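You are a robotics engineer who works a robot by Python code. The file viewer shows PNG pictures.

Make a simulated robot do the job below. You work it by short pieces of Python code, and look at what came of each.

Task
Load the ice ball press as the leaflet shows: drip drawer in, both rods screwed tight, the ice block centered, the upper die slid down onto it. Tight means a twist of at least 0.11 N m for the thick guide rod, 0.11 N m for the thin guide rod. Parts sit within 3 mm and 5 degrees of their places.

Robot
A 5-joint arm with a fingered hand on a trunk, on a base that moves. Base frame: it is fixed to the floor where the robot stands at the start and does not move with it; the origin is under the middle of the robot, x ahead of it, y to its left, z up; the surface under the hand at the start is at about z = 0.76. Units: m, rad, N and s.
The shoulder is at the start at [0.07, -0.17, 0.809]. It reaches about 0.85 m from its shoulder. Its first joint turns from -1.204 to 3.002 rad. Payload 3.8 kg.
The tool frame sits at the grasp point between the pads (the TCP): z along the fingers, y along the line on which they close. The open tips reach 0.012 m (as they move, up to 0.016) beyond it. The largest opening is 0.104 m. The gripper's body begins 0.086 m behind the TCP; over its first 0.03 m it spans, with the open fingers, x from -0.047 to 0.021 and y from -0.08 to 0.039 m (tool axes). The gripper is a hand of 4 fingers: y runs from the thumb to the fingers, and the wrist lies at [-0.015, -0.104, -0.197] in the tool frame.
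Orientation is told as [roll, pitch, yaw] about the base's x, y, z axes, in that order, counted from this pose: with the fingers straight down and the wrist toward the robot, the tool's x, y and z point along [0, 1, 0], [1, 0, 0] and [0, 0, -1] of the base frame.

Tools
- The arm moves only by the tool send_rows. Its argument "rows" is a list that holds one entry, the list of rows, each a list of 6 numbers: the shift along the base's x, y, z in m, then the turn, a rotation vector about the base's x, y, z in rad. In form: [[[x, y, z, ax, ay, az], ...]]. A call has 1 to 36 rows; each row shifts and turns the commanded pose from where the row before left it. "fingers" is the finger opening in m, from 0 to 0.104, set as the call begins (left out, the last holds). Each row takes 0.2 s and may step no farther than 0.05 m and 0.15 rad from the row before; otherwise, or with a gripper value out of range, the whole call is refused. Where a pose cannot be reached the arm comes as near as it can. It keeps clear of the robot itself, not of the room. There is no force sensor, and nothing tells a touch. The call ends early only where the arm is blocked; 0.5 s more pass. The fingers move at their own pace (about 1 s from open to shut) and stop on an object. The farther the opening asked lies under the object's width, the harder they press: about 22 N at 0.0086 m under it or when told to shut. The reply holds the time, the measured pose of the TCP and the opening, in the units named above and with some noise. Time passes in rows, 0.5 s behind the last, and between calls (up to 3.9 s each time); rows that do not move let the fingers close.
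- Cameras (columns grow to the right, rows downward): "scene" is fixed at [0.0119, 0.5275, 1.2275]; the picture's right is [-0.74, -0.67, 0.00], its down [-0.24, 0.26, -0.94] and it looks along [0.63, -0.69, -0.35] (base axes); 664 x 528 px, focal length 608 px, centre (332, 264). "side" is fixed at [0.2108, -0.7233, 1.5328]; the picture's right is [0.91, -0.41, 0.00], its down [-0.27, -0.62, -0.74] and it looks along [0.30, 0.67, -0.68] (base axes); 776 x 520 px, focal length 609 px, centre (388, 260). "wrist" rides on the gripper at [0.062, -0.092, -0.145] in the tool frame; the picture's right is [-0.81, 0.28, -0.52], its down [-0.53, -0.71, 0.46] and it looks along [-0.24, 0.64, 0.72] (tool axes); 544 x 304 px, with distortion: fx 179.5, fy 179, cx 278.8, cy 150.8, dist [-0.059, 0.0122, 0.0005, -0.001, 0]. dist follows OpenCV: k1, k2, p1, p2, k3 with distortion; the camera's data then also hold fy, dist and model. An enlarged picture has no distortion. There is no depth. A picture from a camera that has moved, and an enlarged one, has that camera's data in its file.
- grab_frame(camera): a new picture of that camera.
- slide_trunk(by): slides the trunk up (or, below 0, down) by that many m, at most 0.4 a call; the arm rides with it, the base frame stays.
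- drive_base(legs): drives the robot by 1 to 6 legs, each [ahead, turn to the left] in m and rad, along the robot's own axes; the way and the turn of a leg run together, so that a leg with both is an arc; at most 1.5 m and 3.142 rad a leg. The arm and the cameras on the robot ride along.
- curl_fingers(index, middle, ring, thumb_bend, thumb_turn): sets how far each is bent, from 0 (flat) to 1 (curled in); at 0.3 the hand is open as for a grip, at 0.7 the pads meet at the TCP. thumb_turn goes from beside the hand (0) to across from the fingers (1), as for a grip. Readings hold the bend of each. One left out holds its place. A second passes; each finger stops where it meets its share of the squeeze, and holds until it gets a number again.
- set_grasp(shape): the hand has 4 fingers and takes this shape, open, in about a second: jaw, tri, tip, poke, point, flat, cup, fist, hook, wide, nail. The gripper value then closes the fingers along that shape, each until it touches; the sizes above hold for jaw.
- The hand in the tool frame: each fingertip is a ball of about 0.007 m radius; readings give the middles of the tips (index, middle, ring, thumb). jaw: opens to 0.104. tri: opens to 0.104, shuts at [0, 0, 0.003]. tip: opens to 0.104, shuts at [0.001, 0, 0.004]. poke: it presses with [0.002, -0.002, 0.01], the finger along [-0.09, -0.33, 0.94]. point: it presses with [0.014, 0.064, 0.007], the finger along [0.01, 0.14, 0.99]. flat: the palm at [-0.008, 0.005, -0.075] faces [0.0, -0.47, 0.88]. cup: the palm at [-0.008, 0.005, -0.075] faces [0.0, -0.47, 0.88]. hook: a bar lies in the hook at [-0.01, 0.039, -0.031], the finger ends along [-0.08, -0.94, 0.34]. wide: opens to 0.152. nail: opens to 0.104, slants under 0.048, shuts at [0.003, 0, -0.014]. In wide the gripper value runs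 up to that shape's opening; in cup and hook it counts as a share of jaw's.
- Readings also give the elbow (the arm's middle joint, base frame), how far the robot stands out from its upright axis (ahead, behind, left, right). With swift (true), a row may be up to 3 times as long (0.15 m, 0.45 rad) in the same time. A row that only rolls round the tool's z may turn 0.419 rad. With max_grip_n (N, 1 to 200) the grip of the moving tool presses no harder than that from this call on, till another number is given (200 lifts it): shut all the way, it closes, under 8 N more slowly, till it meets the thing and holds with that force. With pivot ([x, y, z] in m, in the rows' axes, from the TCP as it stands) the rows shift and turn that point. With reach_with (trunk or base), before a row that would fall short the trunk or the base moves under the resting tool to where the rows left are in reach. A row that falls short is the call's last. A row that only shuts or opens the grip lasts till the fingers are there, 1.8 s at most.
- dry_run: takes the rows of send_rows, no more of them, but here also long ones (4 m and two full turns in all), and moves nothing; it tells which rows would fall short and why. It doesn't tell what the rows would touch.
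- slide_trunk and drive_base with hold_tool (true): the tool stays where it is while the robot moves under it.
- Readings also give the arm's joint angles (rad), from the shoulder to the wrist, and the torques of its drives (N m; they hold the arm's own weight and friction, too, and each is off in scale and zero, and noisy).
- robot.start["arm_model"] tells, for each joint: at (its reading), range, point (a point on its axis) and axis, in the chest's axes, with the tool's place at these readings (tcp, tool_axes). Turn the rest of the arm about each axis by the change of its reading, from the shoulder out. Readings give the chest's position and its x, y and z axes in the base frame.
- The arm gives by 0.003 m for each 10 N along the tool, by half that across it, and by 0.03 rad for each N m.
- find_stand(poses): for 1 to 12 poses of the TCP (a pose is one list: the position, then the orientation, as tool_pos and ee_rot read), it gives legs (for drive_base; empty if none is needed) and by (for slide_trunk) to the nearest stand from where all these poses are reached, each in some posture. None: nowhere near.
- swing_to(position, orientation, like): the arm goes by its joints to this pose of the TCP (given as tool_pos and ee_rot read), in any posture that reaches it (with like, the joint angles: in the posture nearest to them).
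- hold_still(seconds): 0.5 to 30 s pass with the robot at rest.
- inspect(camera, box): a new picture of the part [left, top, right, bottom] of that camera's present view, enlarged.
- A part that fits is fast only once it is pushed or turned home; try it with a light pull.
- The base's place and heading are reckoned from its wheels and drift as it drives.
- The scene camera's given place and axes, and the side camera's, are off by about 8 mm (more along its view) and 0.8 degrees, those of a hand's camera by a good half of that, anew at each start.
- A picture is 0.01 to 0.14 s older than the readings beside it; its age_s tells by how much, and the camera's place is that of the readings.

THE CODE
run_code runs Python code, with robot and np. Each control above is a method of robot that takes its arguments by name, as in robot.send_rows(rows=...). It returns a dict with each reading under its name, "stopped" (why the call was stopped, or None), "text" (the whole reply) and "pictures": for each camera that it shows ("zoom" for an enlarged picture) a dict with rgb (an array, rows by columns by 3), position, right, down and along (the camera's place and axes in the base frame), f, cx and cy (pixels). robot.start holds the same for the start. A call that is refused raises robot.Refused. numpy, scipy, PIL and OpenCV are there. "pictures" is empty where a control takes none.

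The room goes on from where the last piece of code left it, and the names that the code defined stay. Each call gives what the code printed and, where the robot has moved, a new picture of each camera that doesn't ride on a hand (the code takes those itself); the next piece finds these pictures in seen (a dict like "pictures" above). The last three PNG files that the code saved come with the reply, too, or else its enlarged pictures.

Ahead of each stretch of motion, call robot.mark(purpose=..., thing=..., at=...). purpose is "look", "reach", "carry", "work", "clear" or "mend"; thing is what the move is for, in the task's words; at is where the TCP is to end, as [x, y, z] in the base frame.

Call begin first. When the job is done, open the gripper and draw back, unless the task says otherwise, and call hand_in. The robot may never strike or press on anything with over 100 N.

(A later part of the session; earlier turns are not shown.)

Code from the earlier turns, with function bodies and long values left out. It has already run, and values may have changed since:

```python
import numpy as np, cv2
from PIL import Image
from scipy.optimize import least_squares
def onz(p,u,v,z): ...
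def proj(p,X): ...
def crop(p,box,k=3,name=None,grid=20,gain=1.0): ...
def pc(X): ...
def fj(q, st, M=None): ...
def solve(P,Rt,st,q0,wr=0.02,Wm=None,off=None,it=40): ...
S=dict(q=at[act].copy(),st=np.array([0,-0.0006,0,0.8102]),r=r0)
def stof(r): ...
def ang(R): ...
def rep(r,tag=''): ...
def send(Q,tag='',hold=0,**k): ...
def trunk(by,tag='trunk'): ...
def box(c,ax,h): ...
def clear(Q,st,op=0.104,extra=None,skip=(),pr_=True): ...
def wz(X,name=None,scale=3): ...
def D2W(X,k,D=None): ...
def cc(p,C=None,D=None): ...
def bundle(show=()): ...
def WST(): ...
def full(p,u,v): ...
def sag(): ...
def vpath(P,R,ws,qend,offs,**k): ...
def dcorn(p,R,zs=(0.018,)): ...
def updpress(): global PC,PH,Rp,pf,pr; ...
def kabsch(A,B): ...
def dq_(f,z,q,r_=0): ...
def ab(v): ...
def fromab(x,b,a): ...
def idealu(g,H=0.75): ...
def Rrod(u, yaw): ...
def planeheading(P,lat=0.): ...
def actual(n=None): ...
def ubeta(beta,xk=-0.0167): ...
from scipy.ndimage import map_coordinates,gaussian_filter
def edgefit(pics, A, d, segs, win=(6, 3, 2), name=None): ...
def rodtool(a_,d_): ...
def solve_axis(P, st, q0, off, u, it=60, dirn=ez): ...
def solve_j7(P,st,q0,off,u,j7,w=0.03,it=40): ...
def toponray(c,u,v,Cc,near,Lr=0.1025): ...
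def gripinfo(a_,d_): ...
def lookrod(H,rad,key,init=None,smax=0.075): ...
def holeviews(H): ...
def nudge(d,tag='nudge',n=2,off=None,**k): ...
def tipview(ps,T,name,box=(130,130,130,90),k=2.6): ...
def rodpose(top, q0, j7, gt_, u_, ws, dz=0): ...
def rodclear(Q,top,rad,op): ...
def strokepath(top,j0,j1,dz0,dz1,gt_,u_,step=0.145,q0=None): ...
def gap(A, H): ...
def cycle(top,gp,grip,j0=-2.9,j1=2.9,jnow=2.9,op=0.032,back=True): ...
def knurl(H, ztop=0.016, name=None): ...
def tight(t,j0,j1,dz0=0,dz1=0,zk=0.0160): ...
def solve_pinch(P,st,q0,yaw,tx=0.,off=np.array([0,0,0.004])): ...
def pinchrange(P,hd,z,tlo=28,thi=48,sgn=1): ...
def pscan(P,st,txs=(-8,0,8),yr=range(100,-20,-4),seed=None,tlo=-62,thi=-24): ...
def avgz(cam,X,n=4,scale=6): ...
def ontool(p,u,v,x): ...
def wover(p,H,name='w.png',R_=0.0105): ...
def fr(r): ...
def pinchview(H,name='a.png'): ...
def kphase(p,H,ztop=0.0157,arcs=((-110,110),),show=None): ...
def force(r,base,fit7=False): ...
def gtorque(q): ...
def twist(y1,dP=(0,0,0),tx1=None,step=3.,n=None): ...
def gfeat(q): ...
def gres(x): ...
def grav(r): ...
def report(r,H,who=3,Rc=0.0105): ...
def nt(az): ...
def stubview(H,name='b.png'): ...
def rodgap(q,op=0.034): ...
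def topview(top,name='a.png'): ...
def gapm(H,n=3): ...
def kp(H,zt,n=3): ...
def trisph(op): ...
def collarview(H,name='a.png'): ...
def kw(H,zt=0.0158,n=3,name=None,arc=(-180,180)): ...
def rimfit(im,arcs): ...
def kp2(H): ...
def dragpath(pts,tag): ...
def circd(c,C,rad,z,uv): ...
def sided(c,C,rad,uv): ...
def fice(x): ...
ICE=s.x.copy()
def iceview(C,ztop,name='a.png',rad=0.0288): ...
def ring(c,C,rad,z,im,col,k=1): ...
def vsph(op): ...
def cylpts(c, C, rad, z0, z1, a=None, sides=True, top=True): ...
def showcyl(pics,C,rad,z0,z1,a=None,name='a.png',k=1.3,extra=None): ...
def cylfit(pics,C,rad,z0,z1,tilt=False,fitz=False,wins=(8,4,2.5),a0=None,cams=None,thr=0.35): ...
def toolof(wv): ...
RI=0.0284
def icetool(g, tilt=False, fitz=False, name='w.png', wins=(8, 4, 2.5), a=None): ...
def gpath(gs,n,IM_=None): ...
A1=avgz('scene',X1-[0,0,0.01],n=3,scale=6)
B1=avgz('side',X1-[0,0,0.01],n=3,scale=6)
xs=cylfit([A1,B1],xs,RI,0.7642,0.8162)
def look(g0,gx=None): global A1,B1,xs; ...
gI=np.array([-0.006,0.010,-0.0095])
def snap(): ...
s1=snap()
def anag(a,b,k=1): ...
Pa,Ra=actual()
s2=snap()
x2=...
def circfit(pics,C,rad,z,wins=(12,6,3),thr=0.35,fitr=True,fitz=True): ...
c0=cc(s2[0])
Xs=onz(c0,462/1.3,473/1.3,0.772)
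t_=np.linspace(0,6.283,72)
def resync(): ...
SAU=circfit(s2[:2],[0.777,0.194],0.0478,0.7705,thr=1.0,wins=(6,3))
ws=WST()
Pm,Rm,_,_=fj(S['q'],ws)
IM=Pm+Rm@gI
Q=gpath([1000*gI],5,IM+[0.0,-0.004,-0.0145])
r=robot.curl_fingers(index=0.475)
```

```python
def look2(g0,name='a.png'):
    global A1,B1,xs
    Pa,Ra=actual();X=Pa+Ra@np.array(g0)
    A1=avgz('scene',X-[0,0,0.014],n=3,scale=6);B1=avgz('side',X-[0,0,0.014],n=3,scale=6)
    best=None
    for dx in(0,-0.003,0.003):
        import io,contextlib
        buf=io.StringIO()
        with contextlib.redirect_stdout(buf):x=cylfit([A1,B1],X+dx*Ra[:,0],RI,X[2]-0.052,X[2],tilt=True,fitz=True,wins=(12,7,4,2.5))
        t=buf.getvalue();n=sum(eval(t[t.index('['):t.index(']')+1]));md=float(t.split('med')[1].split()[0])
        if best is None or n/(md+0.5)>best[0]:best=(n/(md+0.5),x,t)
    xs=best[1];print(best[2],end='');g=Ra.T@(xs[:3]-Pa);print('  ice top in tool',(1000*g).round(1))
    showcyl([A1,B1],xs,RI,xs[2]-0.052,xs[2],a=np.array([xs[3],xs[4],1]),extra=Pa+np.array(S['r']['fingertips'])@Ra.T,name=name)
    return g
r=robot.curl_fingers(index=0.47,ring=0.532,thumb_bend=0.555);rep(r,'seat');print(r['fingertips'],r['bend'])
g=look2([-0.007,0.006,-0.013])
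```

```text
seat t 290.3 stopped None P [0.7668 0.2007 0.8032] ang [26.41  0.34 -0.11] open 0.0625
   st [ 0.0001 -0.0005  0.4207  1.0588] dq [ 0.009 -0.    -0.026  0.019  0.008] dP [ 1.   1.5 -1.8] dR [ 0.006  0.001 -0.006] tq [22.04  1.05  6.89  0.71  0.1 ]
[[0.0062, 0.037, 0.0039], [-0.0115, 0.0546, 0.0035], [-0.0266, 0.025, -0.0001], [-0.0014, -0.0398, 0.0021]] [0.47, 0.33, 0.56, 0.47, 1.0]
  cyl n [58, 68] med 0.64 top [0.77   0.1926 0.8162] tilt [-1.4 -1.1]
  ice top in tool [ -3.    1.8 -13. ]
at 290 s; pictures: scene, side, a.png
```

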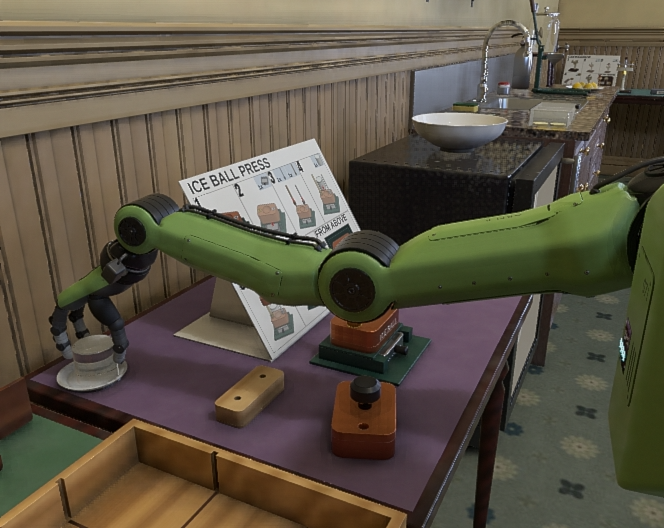

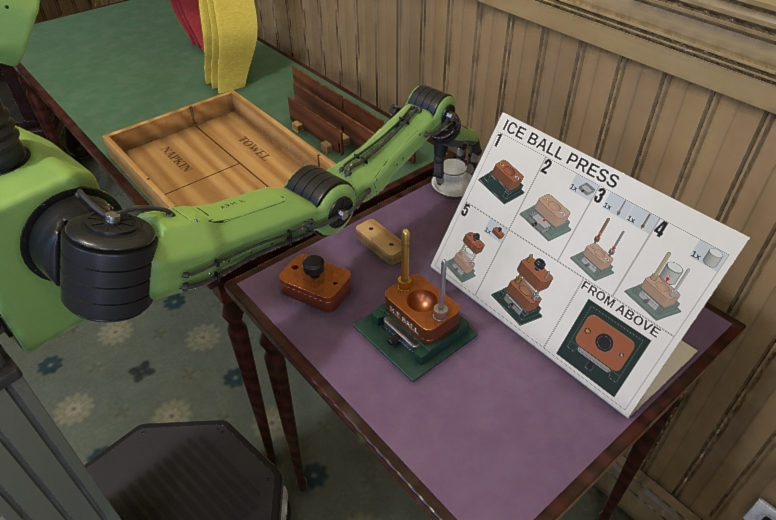

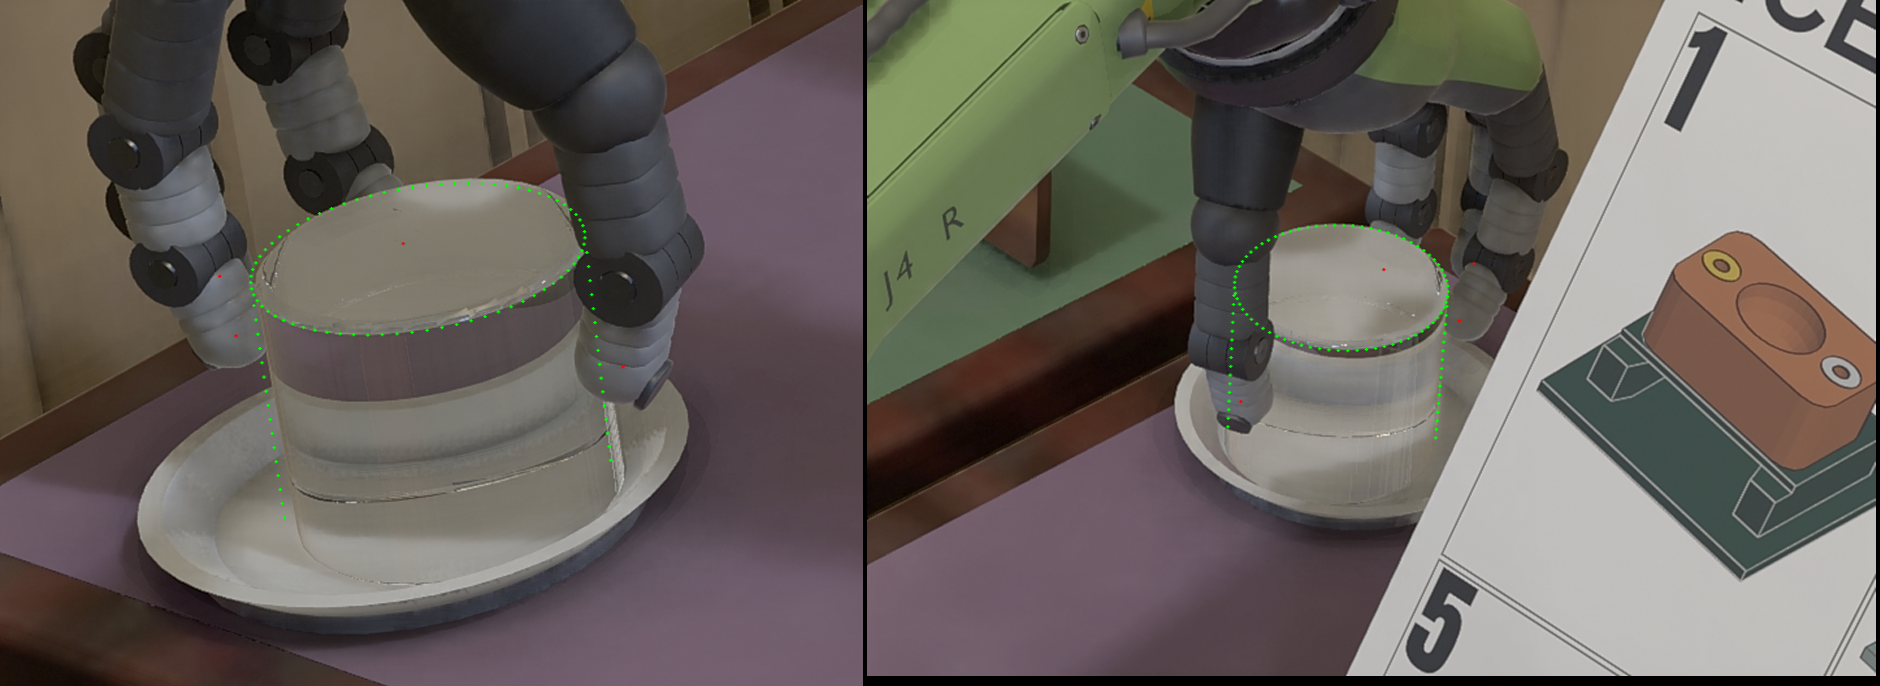

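```python
r=robot.send_rows(rows=[[[0.]*6]*2],max_grip_n=200);rep(r,'cap off');print(r['fingertips'],r['bend'])
g=look2([-0.004,0.002,-0.013])
```

```text
cap off t 290.7 stopped None P [0.767  0.2006 0.8031] ang [26.41  0.34 -0.11] open 0.0625
   st [ 0.0001 -0.0004  0.4207  1.0588] dq [ 0.009 -0.    -0.027  0.021  0.008] dP [ 1.2  1.3 -1.9] dR [ 0.006  0.001 -0.006] tq [21.83  1.24  6.78  0.66  0.06]
[[0.0062, 0.037, 0.0039], [-0.0115, 0.0546, 0.0035], [-0.0266, 0.025, -0.0001], [-0.0014, -0.0398, 0.0021]] [0.47, 0.33, 0.56, 0.47, 1.0]
  cyl n [79, 59] med 0.54 top [0.7697 0.1918 0.8163] tilt [-1.3  0.2]
  ice top in tool [ -3.4   1.1 -13.2]
at 291 s; pictures: scene, side, a.png
```

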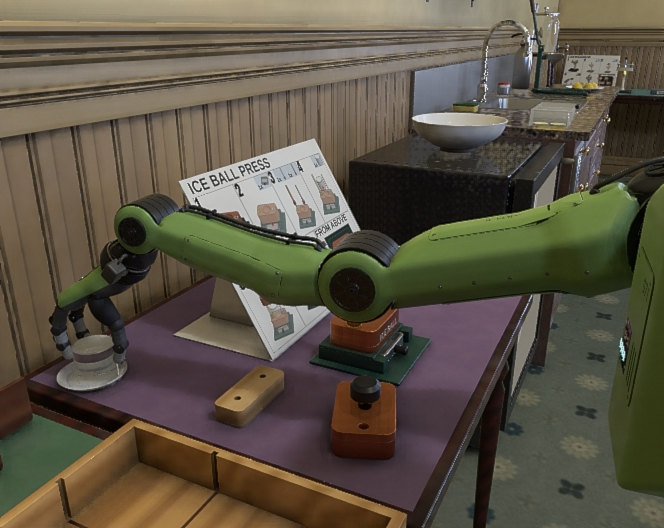

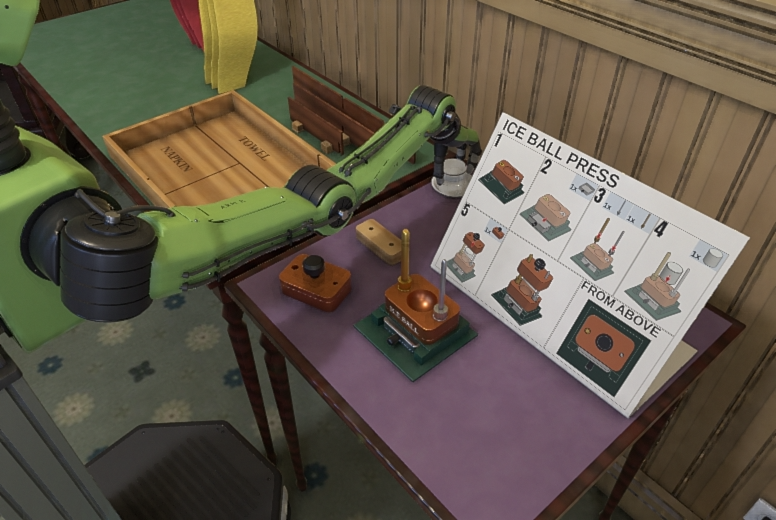

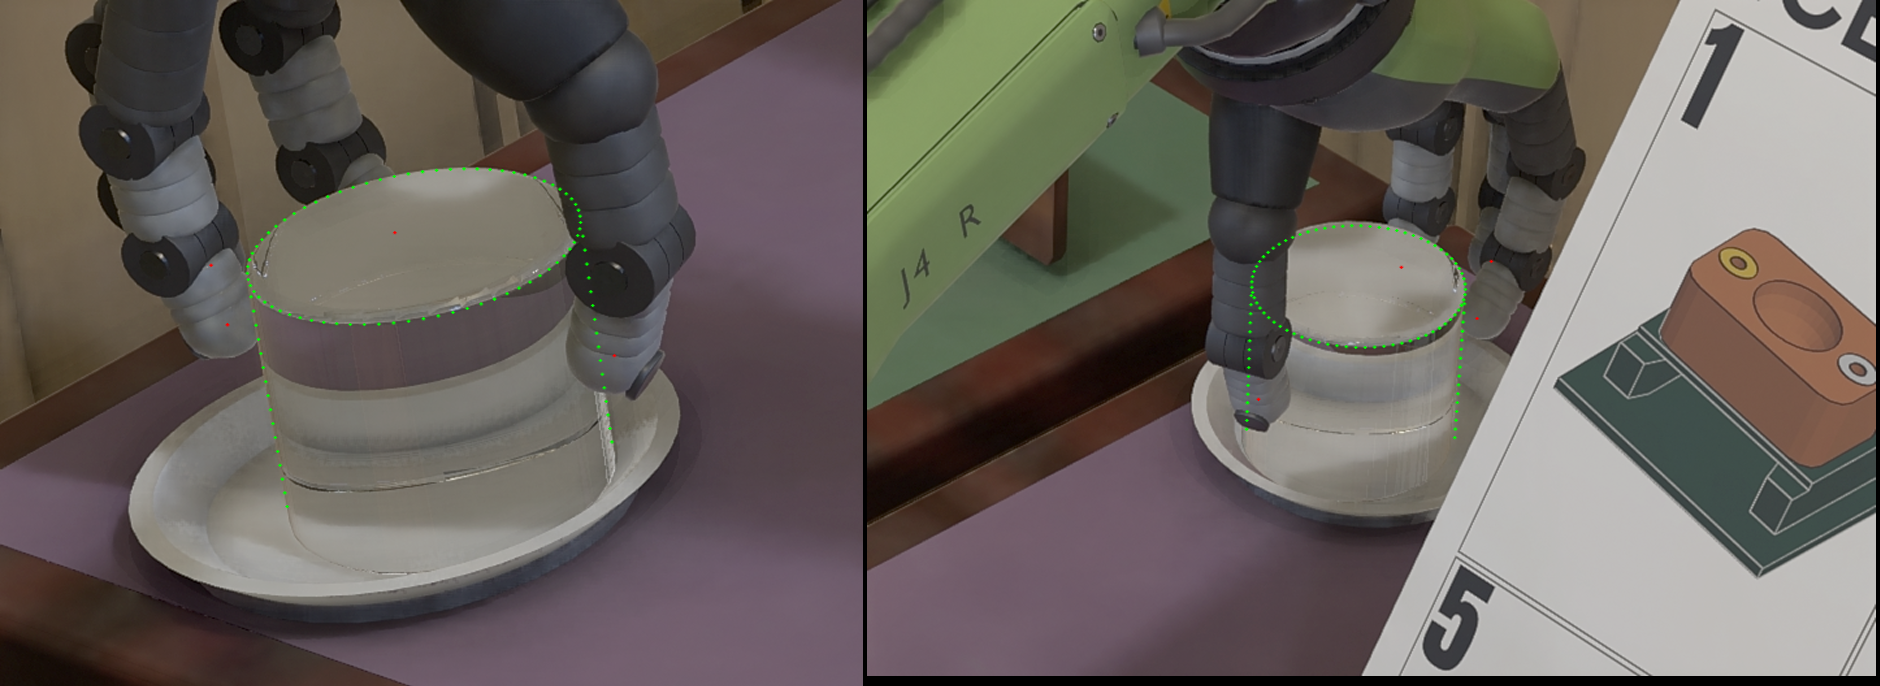

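```python
r=robot.curl_fingers(ring=0.525);print(r['fingertips'],r['bend']);S['r']=r
if abs(r['fingertips'][2][1]-0.030)<0.002:
    r=robot.curl_fingers(thumb_bend=0.575);rep(r,'thumb');print(r['fingertips'],r['bend'])
g=look2([-0.006,0.006,-0.013])
```

```text
[[0.0062, 0.037, 0.0039], [-0.0115, 0.0546, 0.0035], [-0.0267, 0.0315, -0.0005], [-0.0014, -0.0398, 0.0021]] [0.47, 0.33, 0.52, 0.47, 1.0]
thumb t 292.8 stopped None P [0.767  0.2006 0.8033] ang [26.41  0.34 -0.11] open 0.0495
   st [-0.     -0.0004  0.4207  1.0588] dq [ 0.009 -0.    -0.027  0.021  0.008] dP [ 1.3  1.3 -1.7] dR [ 0.006  0.001 -0.006] tq [21.6   0.3   6.6   0.56  0.17]
[[0.0055, 0.0392, 0.0043], [-0.0115, 0.0546, 0.0035], [-0.0282, 0.0322, 0.0001], [0.0006, -0.0254, 0.0041]] [0.45, 0.33, 0.52, 0.59, 1.0]
  cyl n [78, 61] med 0.64 top [0.7774 0.1951 0.8172] tilt [-0.8  0.3]
  ice top in tool [ -3.9   9.5 -13.9]
at 293 s; pictures: scene, side, a.png
```

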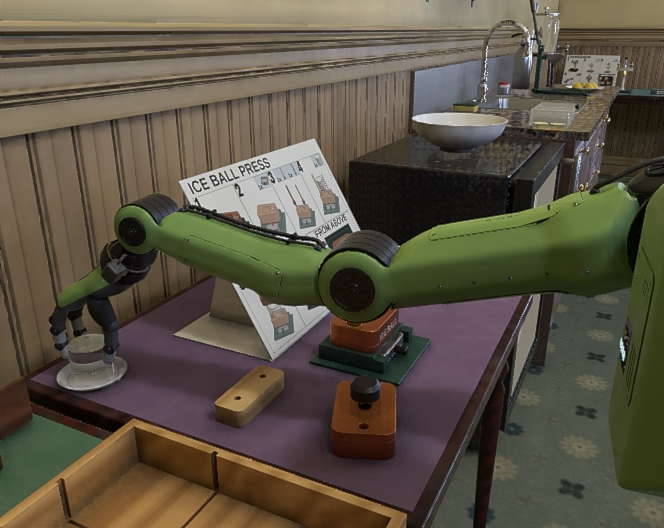

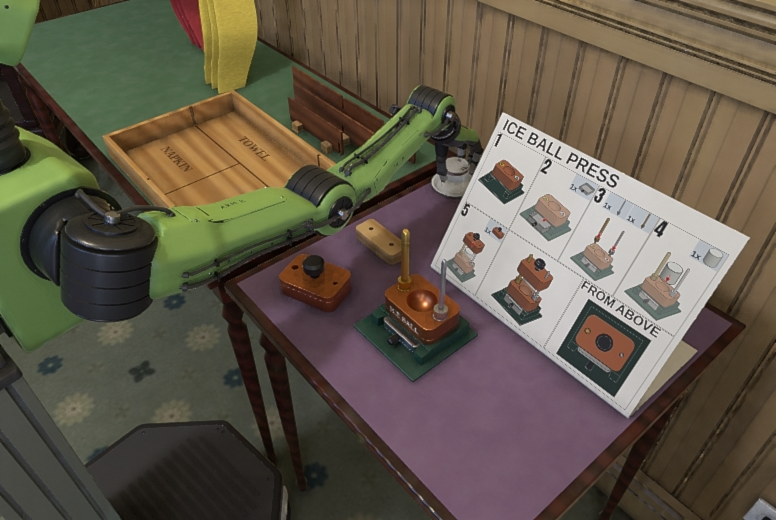

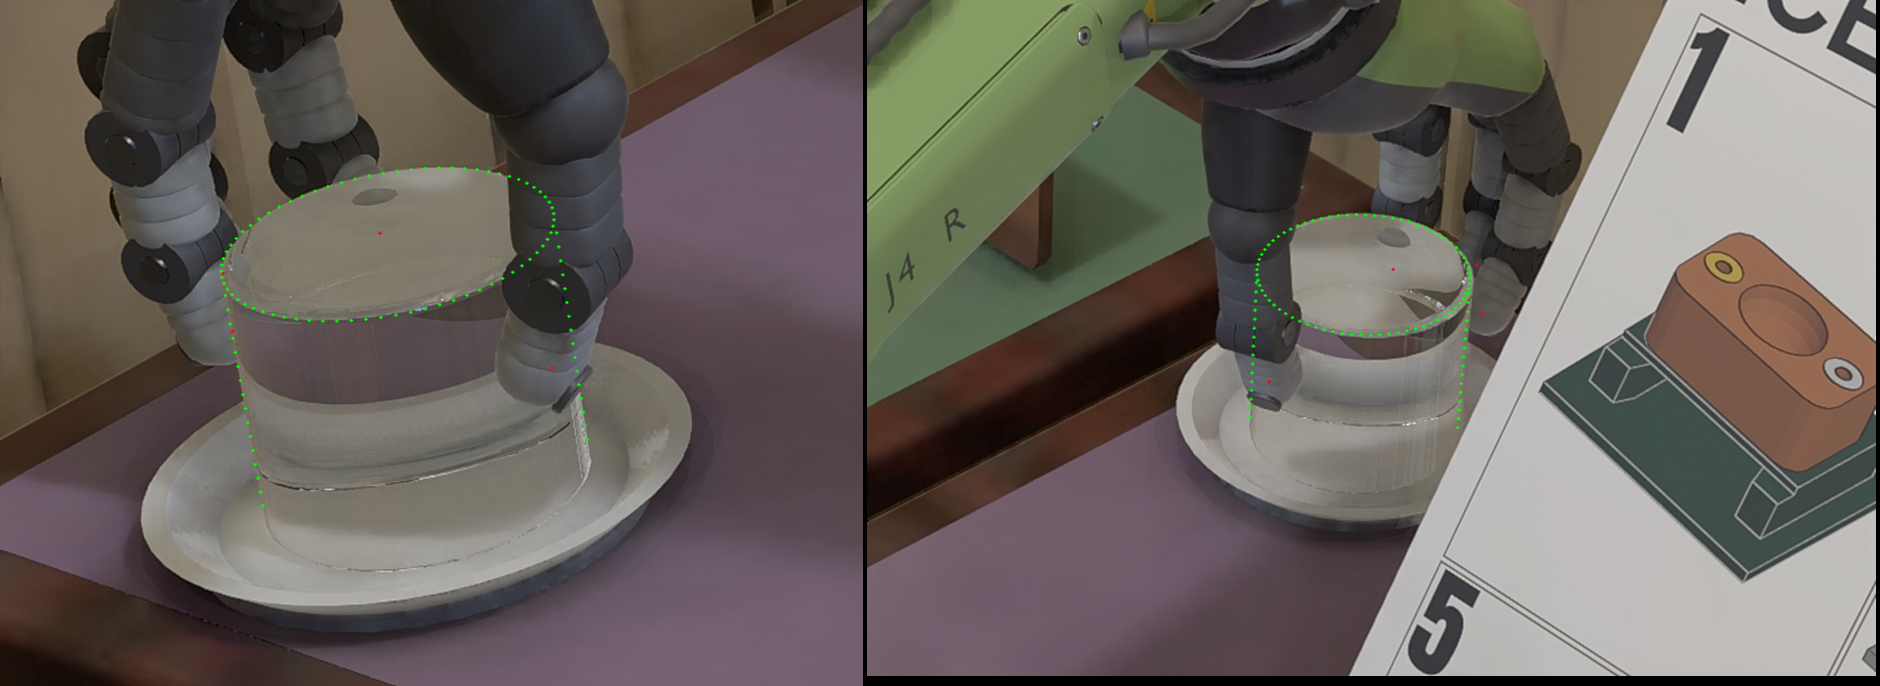

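```python
r=robot.curl_fingers(thumb_bend=0.635);rep(r,'thumb');print(r['fingertips'],r['bend'])
g=look2([-0.004,0.012,-0.013])
```

```text
thumb t 293.7 stopped None P [0.7669 0.2006 0.8031] ang [26.41  0.34 -0.11] open 0.0496
   st [-0.     -0.0005  0.4207  1.0588] dq [ 0.009 -0.    -0.027  0.021  0.008] dP [ 1.2  1.4 -1.9] dR [ 0.006  0.001 -0.006] tq [21.41  1.07  7.06  0.6   0.14]
[[0.0055, 0.0392, 0.0043], [-0.0115, 0.0546, 0.0035], [-0.0273, 0.033, 0.0016], [-0.0042, -0.0248, 0.0035]] [0.46, 0.33, 0.51, 0.6, 1.0]
  cyl n [60, 70] med 0.47 top [0.7782 0.1927 0.8173] tilt [-0.1 -1.7]
  ice top in tool [ -6.3   9.2 -14.3]
at 294 s; pictures: scene, side, a.png
```

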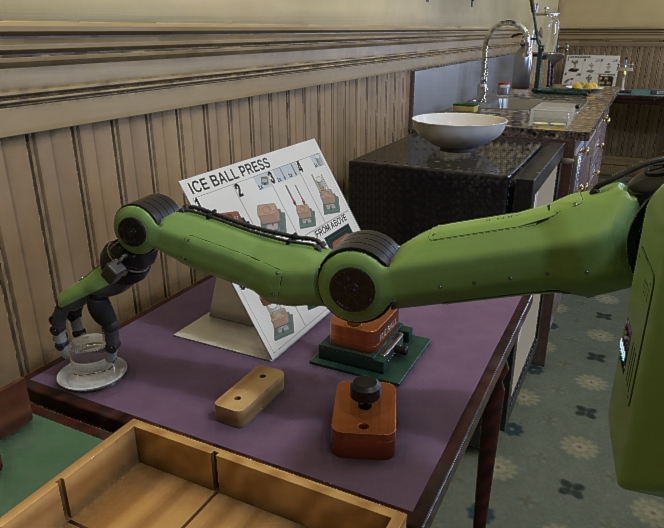

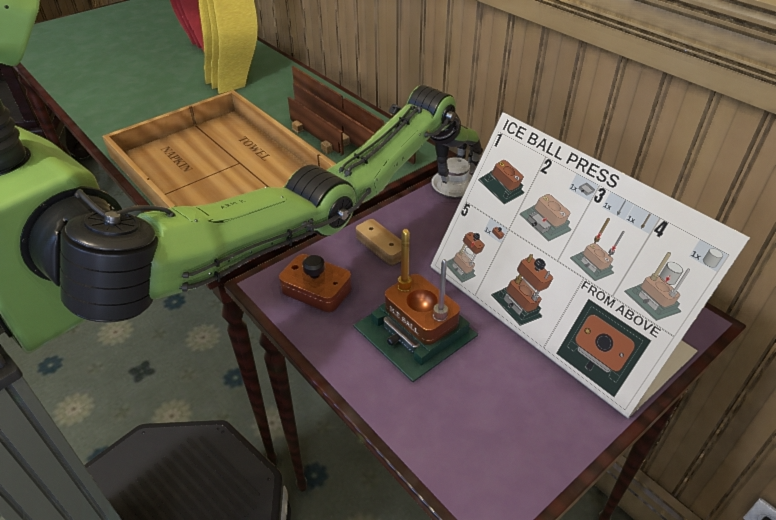

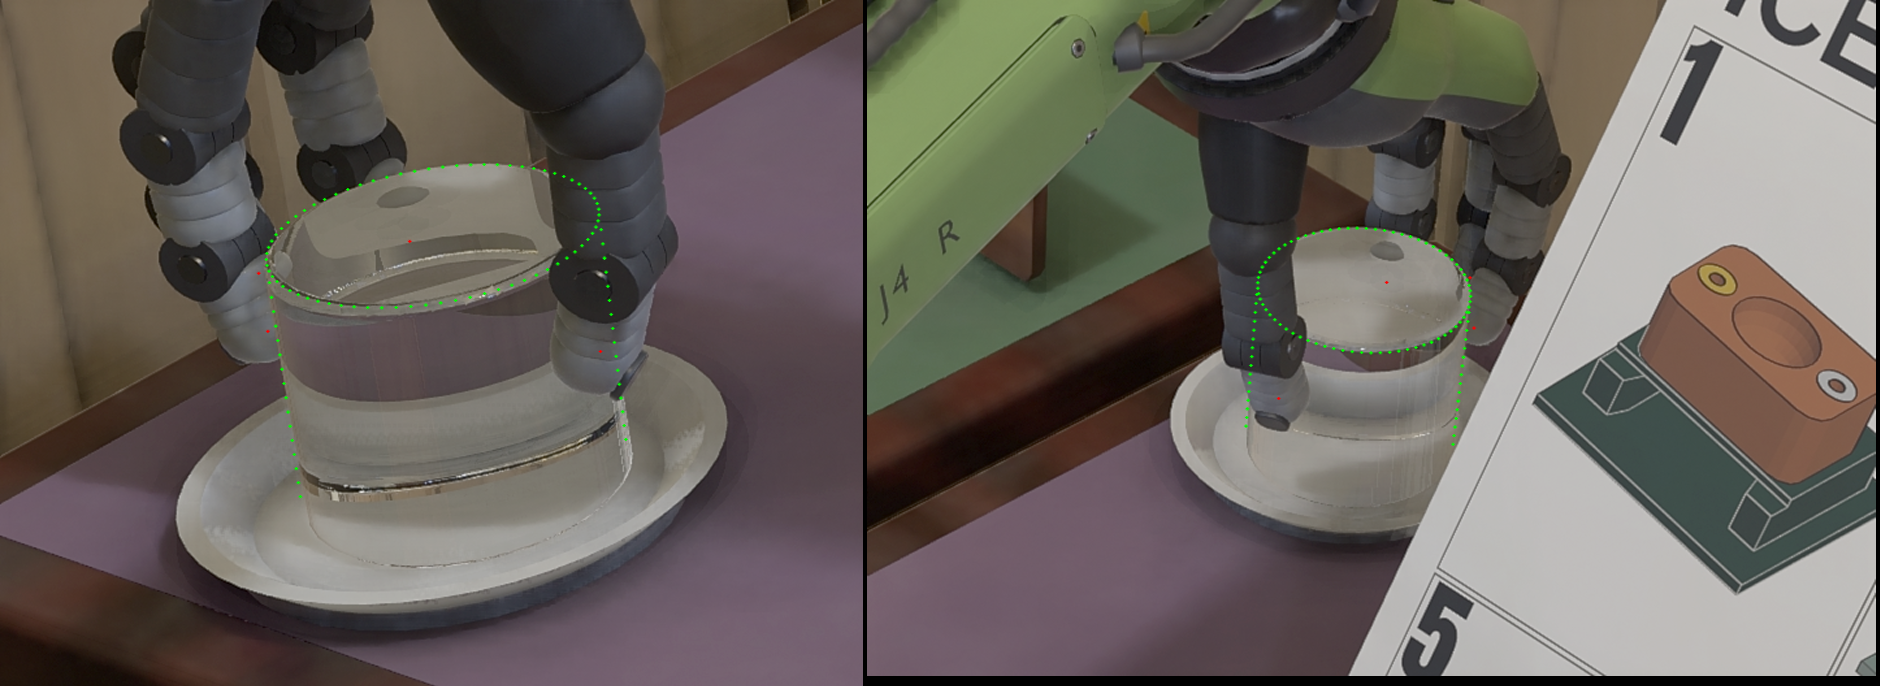

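```python
def spots(name='s.png'):
    Pa,Ra=actual();T=Pa+np.array(S['r']['fingertips'])@Ra.T;o=[]
    for q,i in((A1,2),(B1,0)):
        c=cc(q);u,v=proj(c,T[i]+[0,0,0.007])[0].astype(int);o.append(crop(q,(u-40,v-22,u+40,v+22),8,grid=10,gain=1.5))
    Image.fromarray(np.hstack(o)).save(name)
spots('s0.png');r=robot.hold_still(seconds=1.0);rep(r,'hold');print(r['fingertips'],r['bend'])
g=look2([-0.006,0.010,-0.014]);spots('s1.png')
```

```text
hold t 294.7 stopped None P [0.7681 0.1999 0.8034] ang [26.41  0.34 -0.11] open 0.0501
   st [ 0.0001 -0.0005  0.4207  1.0588] dq [ 0.009 -0.    -0.027  0.021  0.008] dP [ 2.3  0.7 -1.6] dR [ 0.006  0.001 -0.006] tq [21.96  0.14  6.81  0.68  0.12]
[[0.0055, 0.0392, 0.0043], [-0.0115, 0.0546, 0.0035], [-0.0273, 0.0316, 0.0007], [-0.0042, -0.0248, 0.0035]] [0.46, 0.33, 0.51, 0.6, 1.0]
  cyl n [74, 70] med 0.62 top [0.7771 0.1926 0.8177] tilt [ 0.7 -1.7]
  ice top in tool [ -4.8   7.4 -14.3]
at 295 s; pictures: scene, side, s0.png, a.png, s1.png
```

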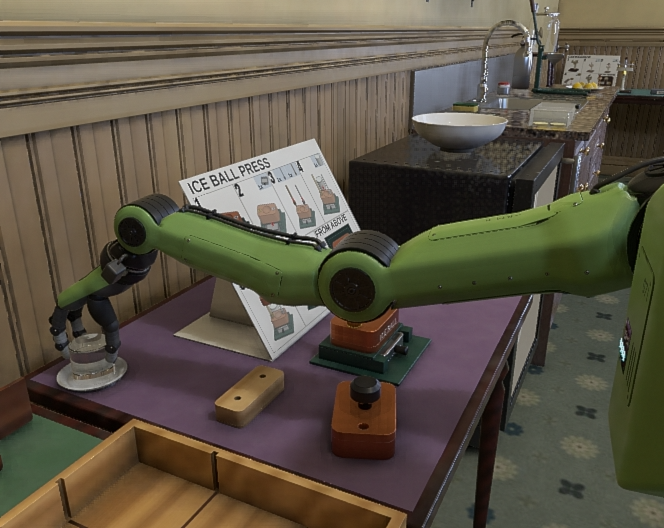

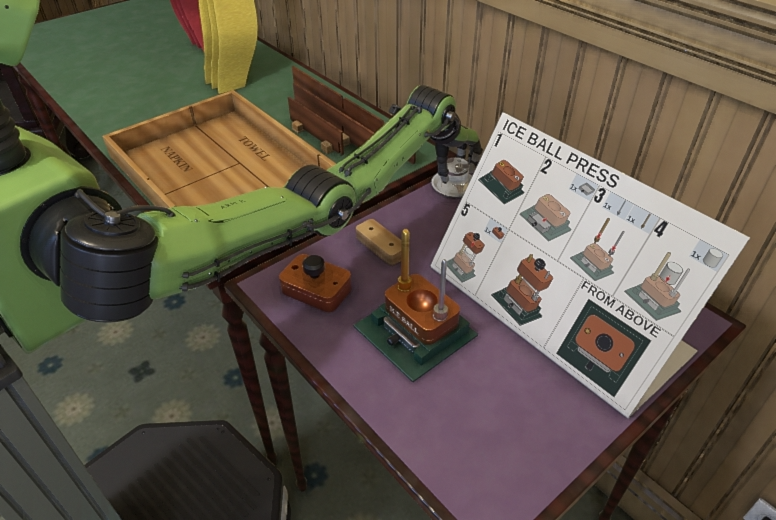

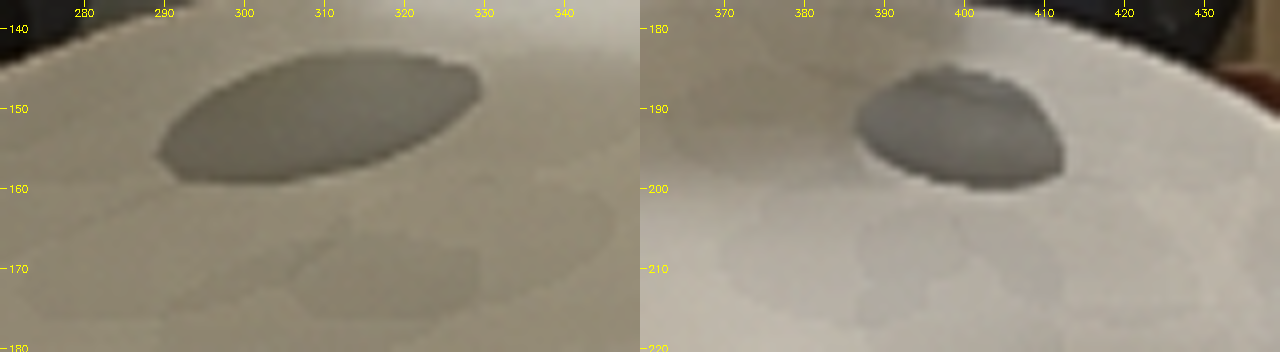

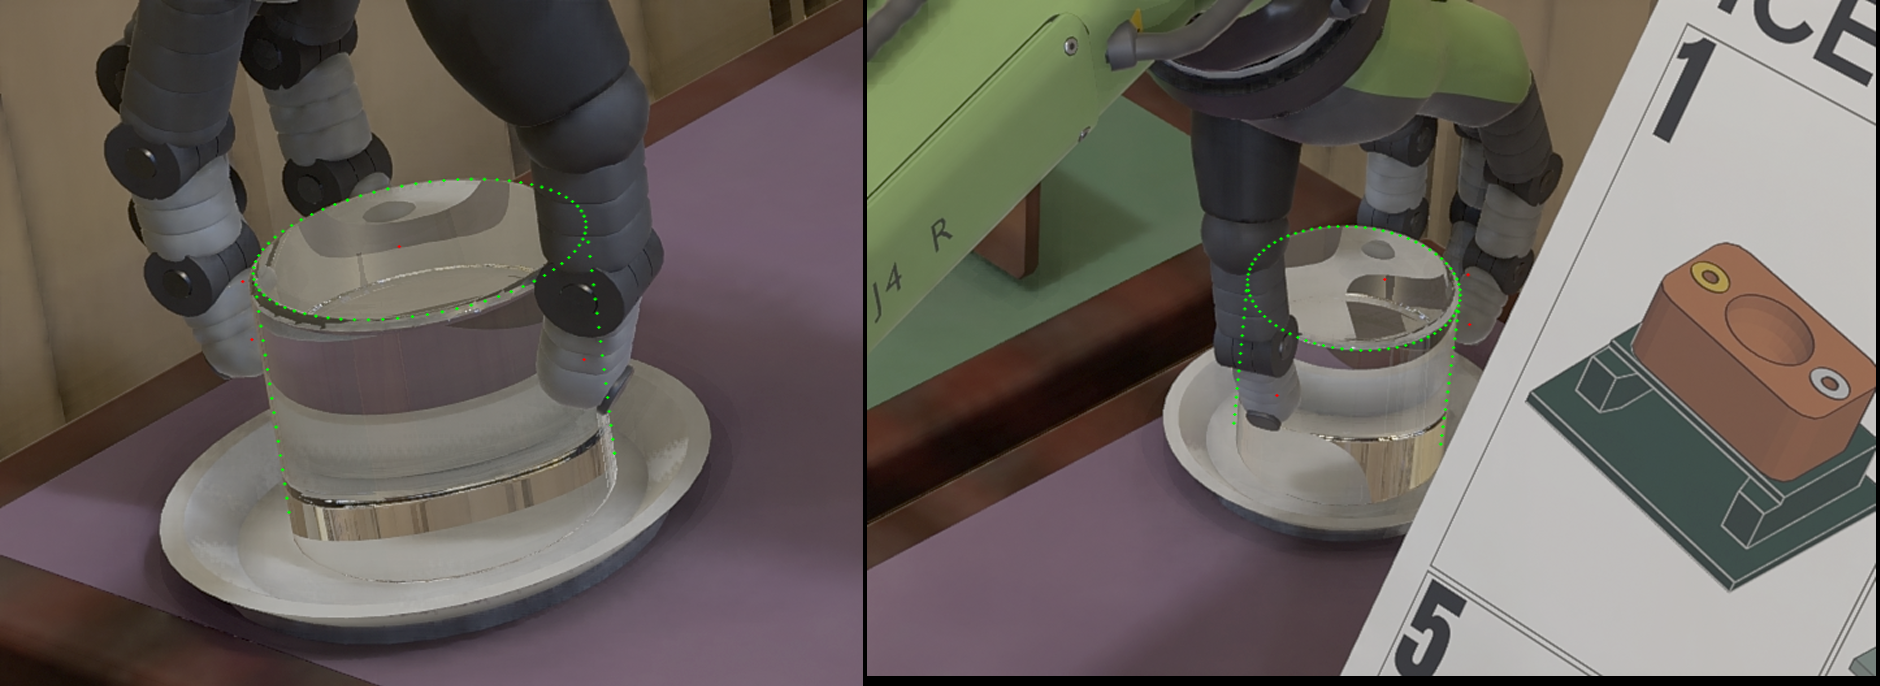

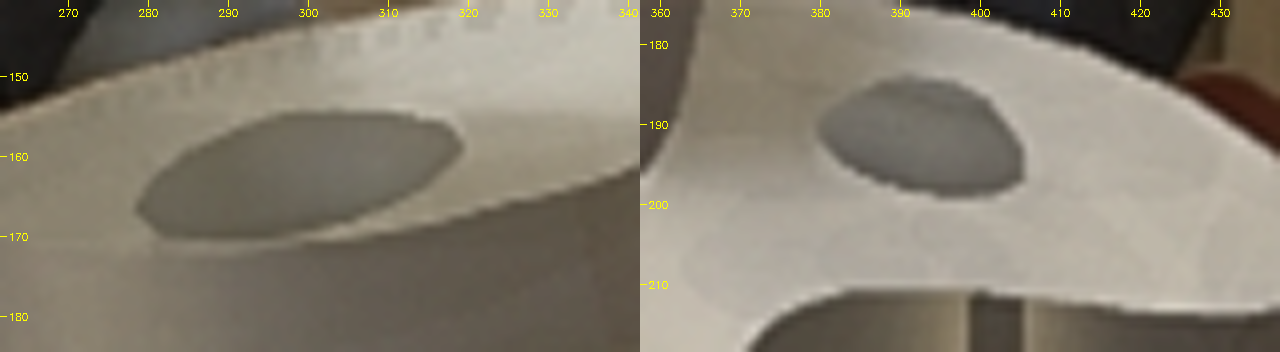

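```python
s0=snap();x0=xs.copy();P0=actual()[0]
ws=WST();Pm,Rm,_,_=fj(S['q'],ws);gI=np.array([-0.0055,0.0085,-0.0143]);IM=Pm+Rm@gI
Q=gpath([1000*gI],5,IM+[0.0,0.001,0.006])
robot.mark(purpose='carry',thing='ice block',at=[float(x) for x in fj(Q[-1],ws)[0].round(3)])
r=send(Q,'test lift',hold=1);print(r['fingertips'],r['bend'],force(r,grav(r)))
s1=snap();g=look2(gI,name='b.png');print('ice moved',(1000*(xs[:3]-x0[:3])).round(1),'hand',(1000*(actual()[0]-P0)).round(1))
Image.fromarray(np.hstack([anag(s0[0],s1[0],1.3)[:670],anag(s0[1],s1[1],1.3)[:670]])).save('a.png');Image.fromarray(anag(s0[2],s1[2],2)).save('w.png')
```

```text
test lift t 296.2 stopped None P [0.7662 0.2015 0.8076] ang [26.53  0.29 -0.11] open 0.0506
   st [ 0.0002 -0.0004  0.4207  1.0588] dq [ 0.003 -0.001 -0.02   0.019  0.009] dP [ 0.3  1.2 -3.4] dR [ 0.005  0.    -0.006] tq [22.72  0.94  7.58  0.86  0.15]
[[0.0055, 0.0392, 0.0043], [-0.0115, 0.0546, 0.0035], [-0.0269, 0.031, 0.0013], [-0.0045, -0.0268, 0.003]] [0.46, 0.33, 0.52, 0.6, 1.0] (array([ 0.934, -0.131,  1.041]), array([-0.09, -0.12,  0.07,  0.01, -0.02]))
  cyl n [68, 64] med 0.58 top [0.7752 0.1955 0.8201] tilt [-1.2  1.1]
  ice top in tool [ -3.7   8.  -12.5]
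ice moved [-1.9  2.9  2.4] hand [-1.9  1.6  4.2]
at 296 s; pictures: scene, side, b.png, a.png, w.png
```

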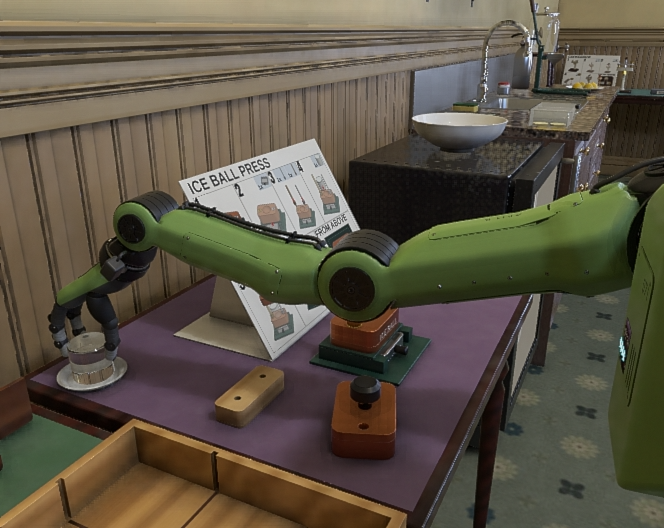

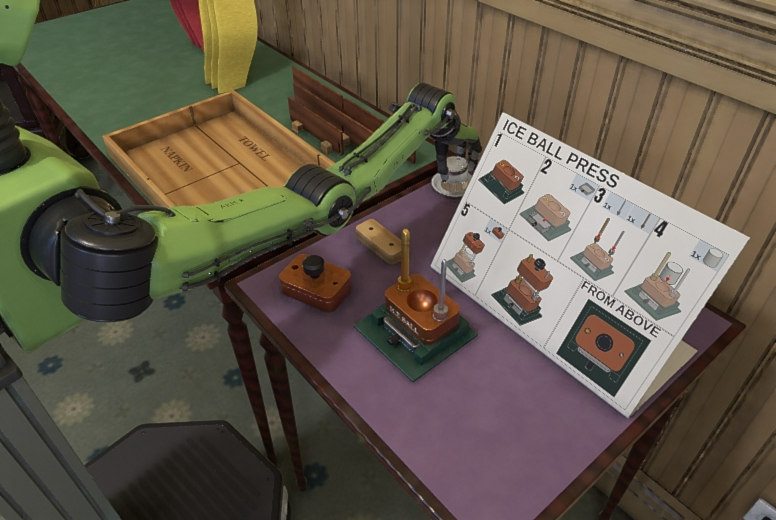

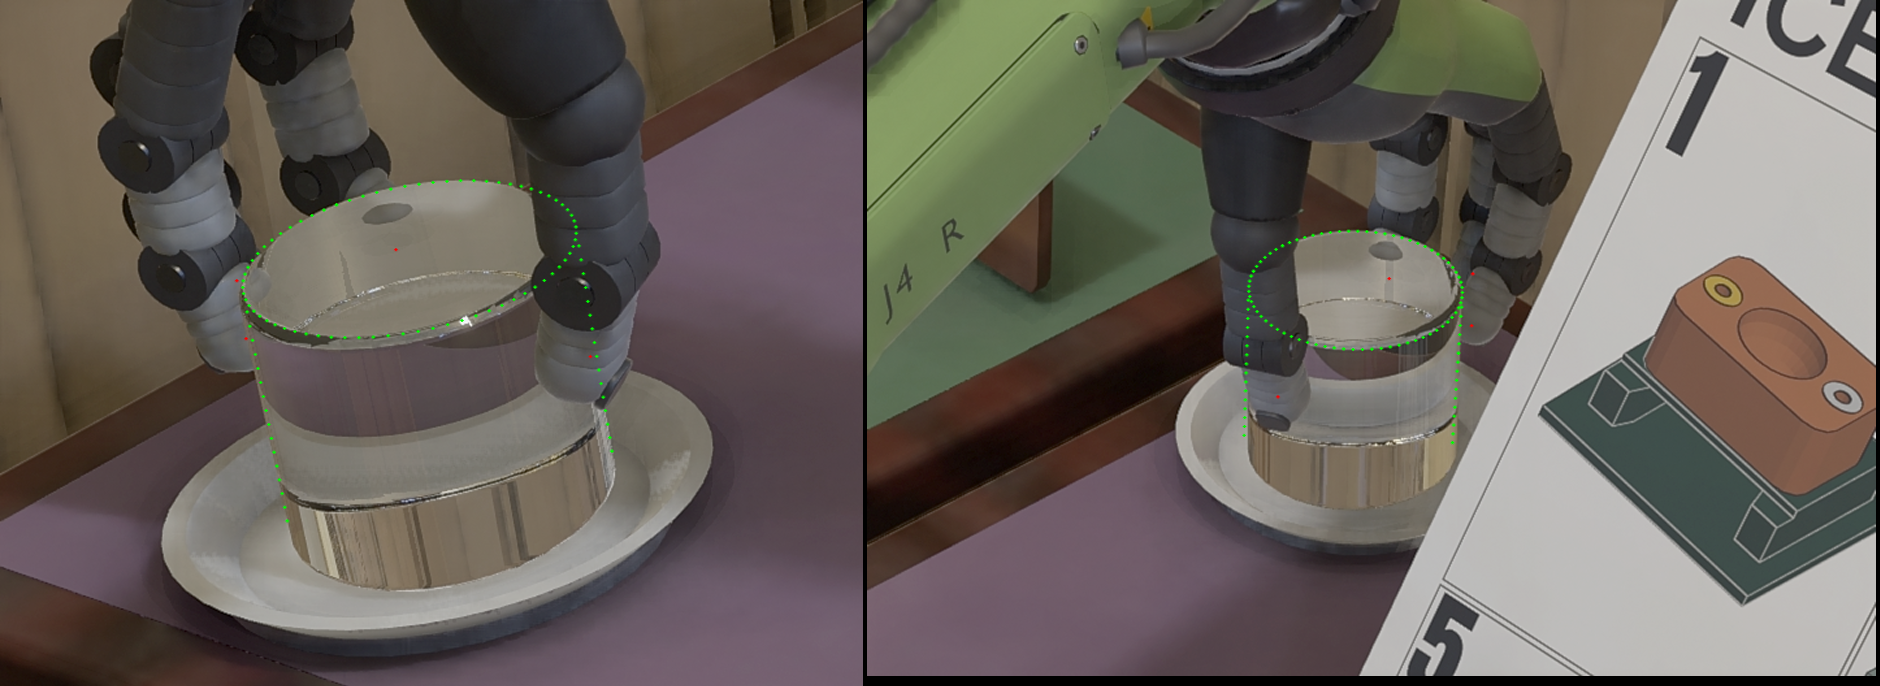

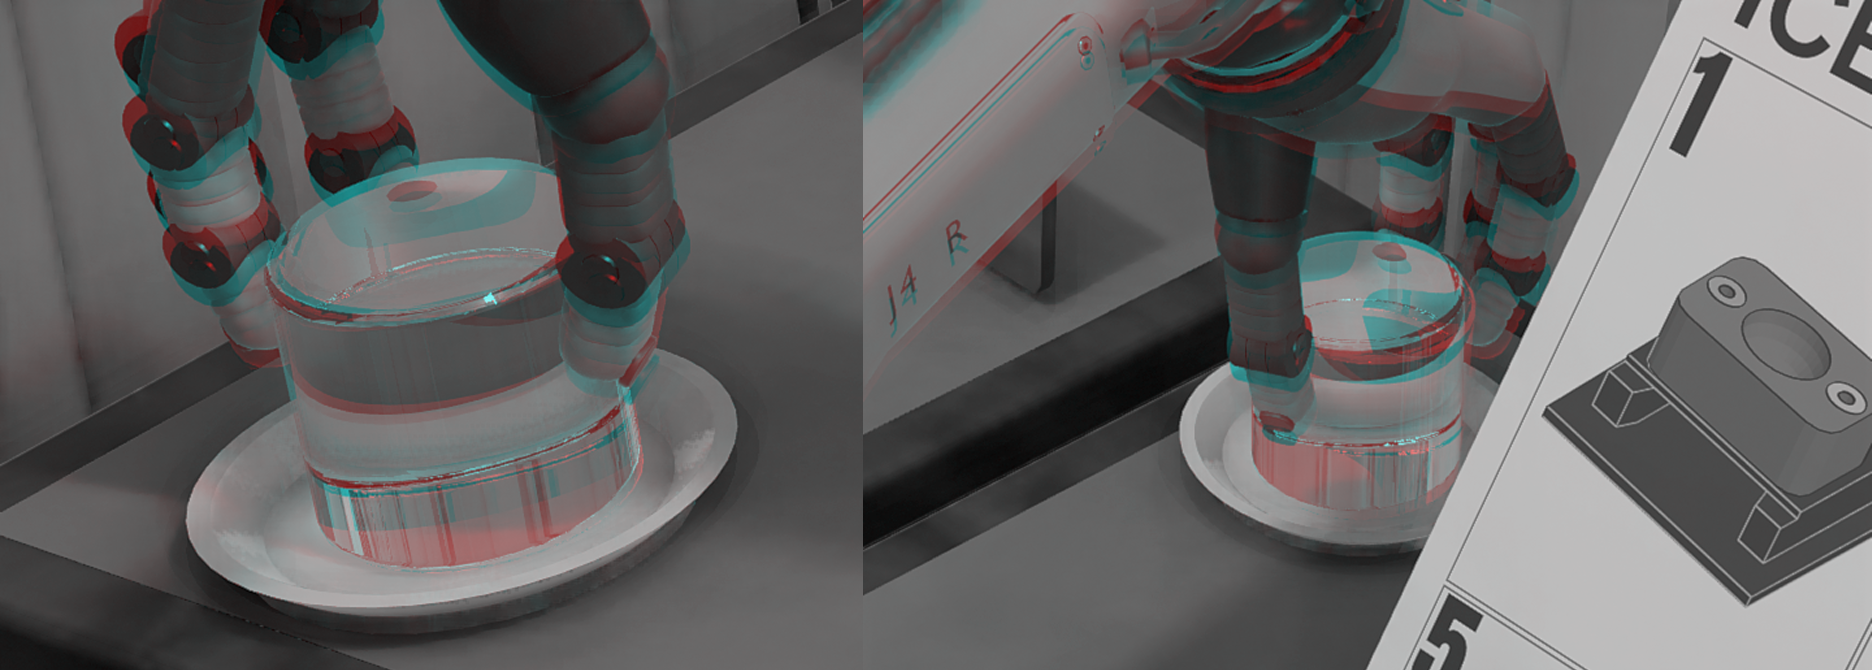

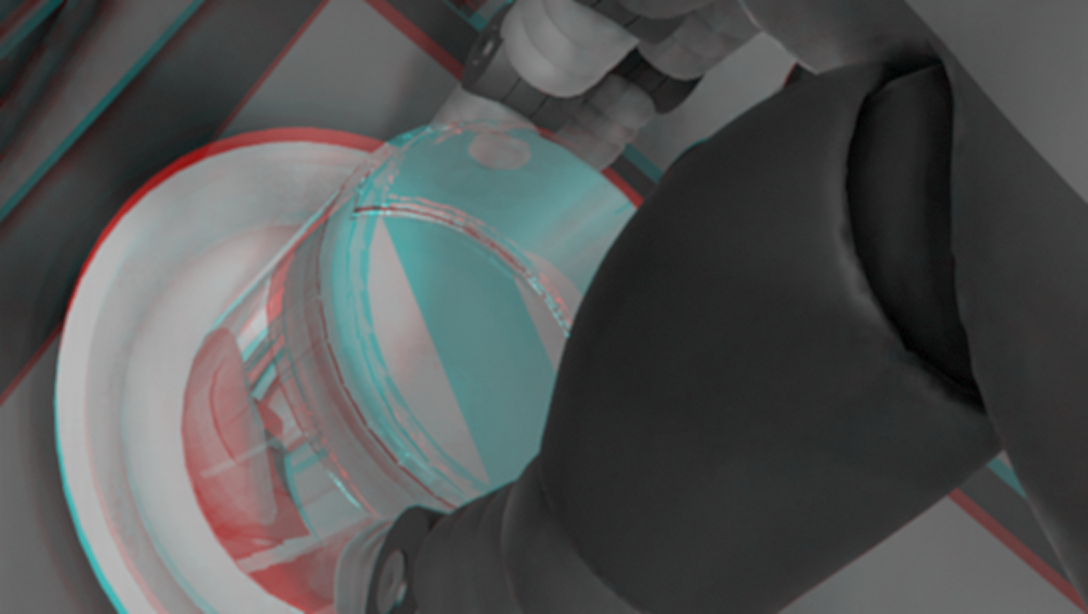

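```python
s0=s1;x0=xs.copy();P0=actual()[0]
ws=WST();Pm,Rm,_,_=fj(S['q'],ws);IM=Pm+Rm@gI
Q=gpath([1000*gI],6,IM+[0.0,0.0,0.007])
robot.mark(purpose='carry',thing='ice block',at=[float(x) for x in fj(Q[-1],ws)[0].round(3)])
r=send(Q,'test lift');print(r['fingertips'],r['bend'],force(r,grav(r)))
s1=snap();g=look2(gI+[0.002,0,0.002],name='b.png');print('ice moved',(1000*(xs[:3]-x0[:3])).round(1),'hand',(1000*(actual()[0]-P0)).round(1))
Image.fromarray(np.hstack([anag(s0[0],s1[0],1.3)[:670],anag(s0[1],s1[1],1.3)[:670]])).save('a.png');Image.fromarray(anag(s0[2],s1[2],2)).save('w.png')
```

```text
test lift t 297.5 stopped None P [0.7675 0.2024 0.814 ] ang [26.41  0.23 -0.11] open 0.0506
   st [ 0.0003 -0.0003  0.4207  1.0588] dq [ 0.002  0.001 -0.018  0.019  0.008] dP [ 1.5  2.  -4. ] dR [ 0.004  0.    -0.008] tq [22.04  0.91  7.85  0.67  0.12]
[[0.0055, 0.0392, 0.0043], [-0.0115, 0.0546, 0.0035], [-0.0269, 0.031, 0.0013], [-0.0045, -0.0268, 0.003]] [0.46, 0.33, 0.52, 0.6, 1.0] (array([-0.008, -0.657,  1.259]), array([ 0.49, -0.03, -0.3 ,  0.01, -0.01]))
  cyl n [67, 73] med 0.66 top [0.776  0.1948 0.826 ] tilt [-1.3  1.2]
  ice top in tool [ -4.9   6.8 -12. ]
ice moved [ 0.8 -0.7  5.9] hand [1.3 0.9 6.4]
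at 298 s; pictures: scene, side, b.png, a.png, w.png
```

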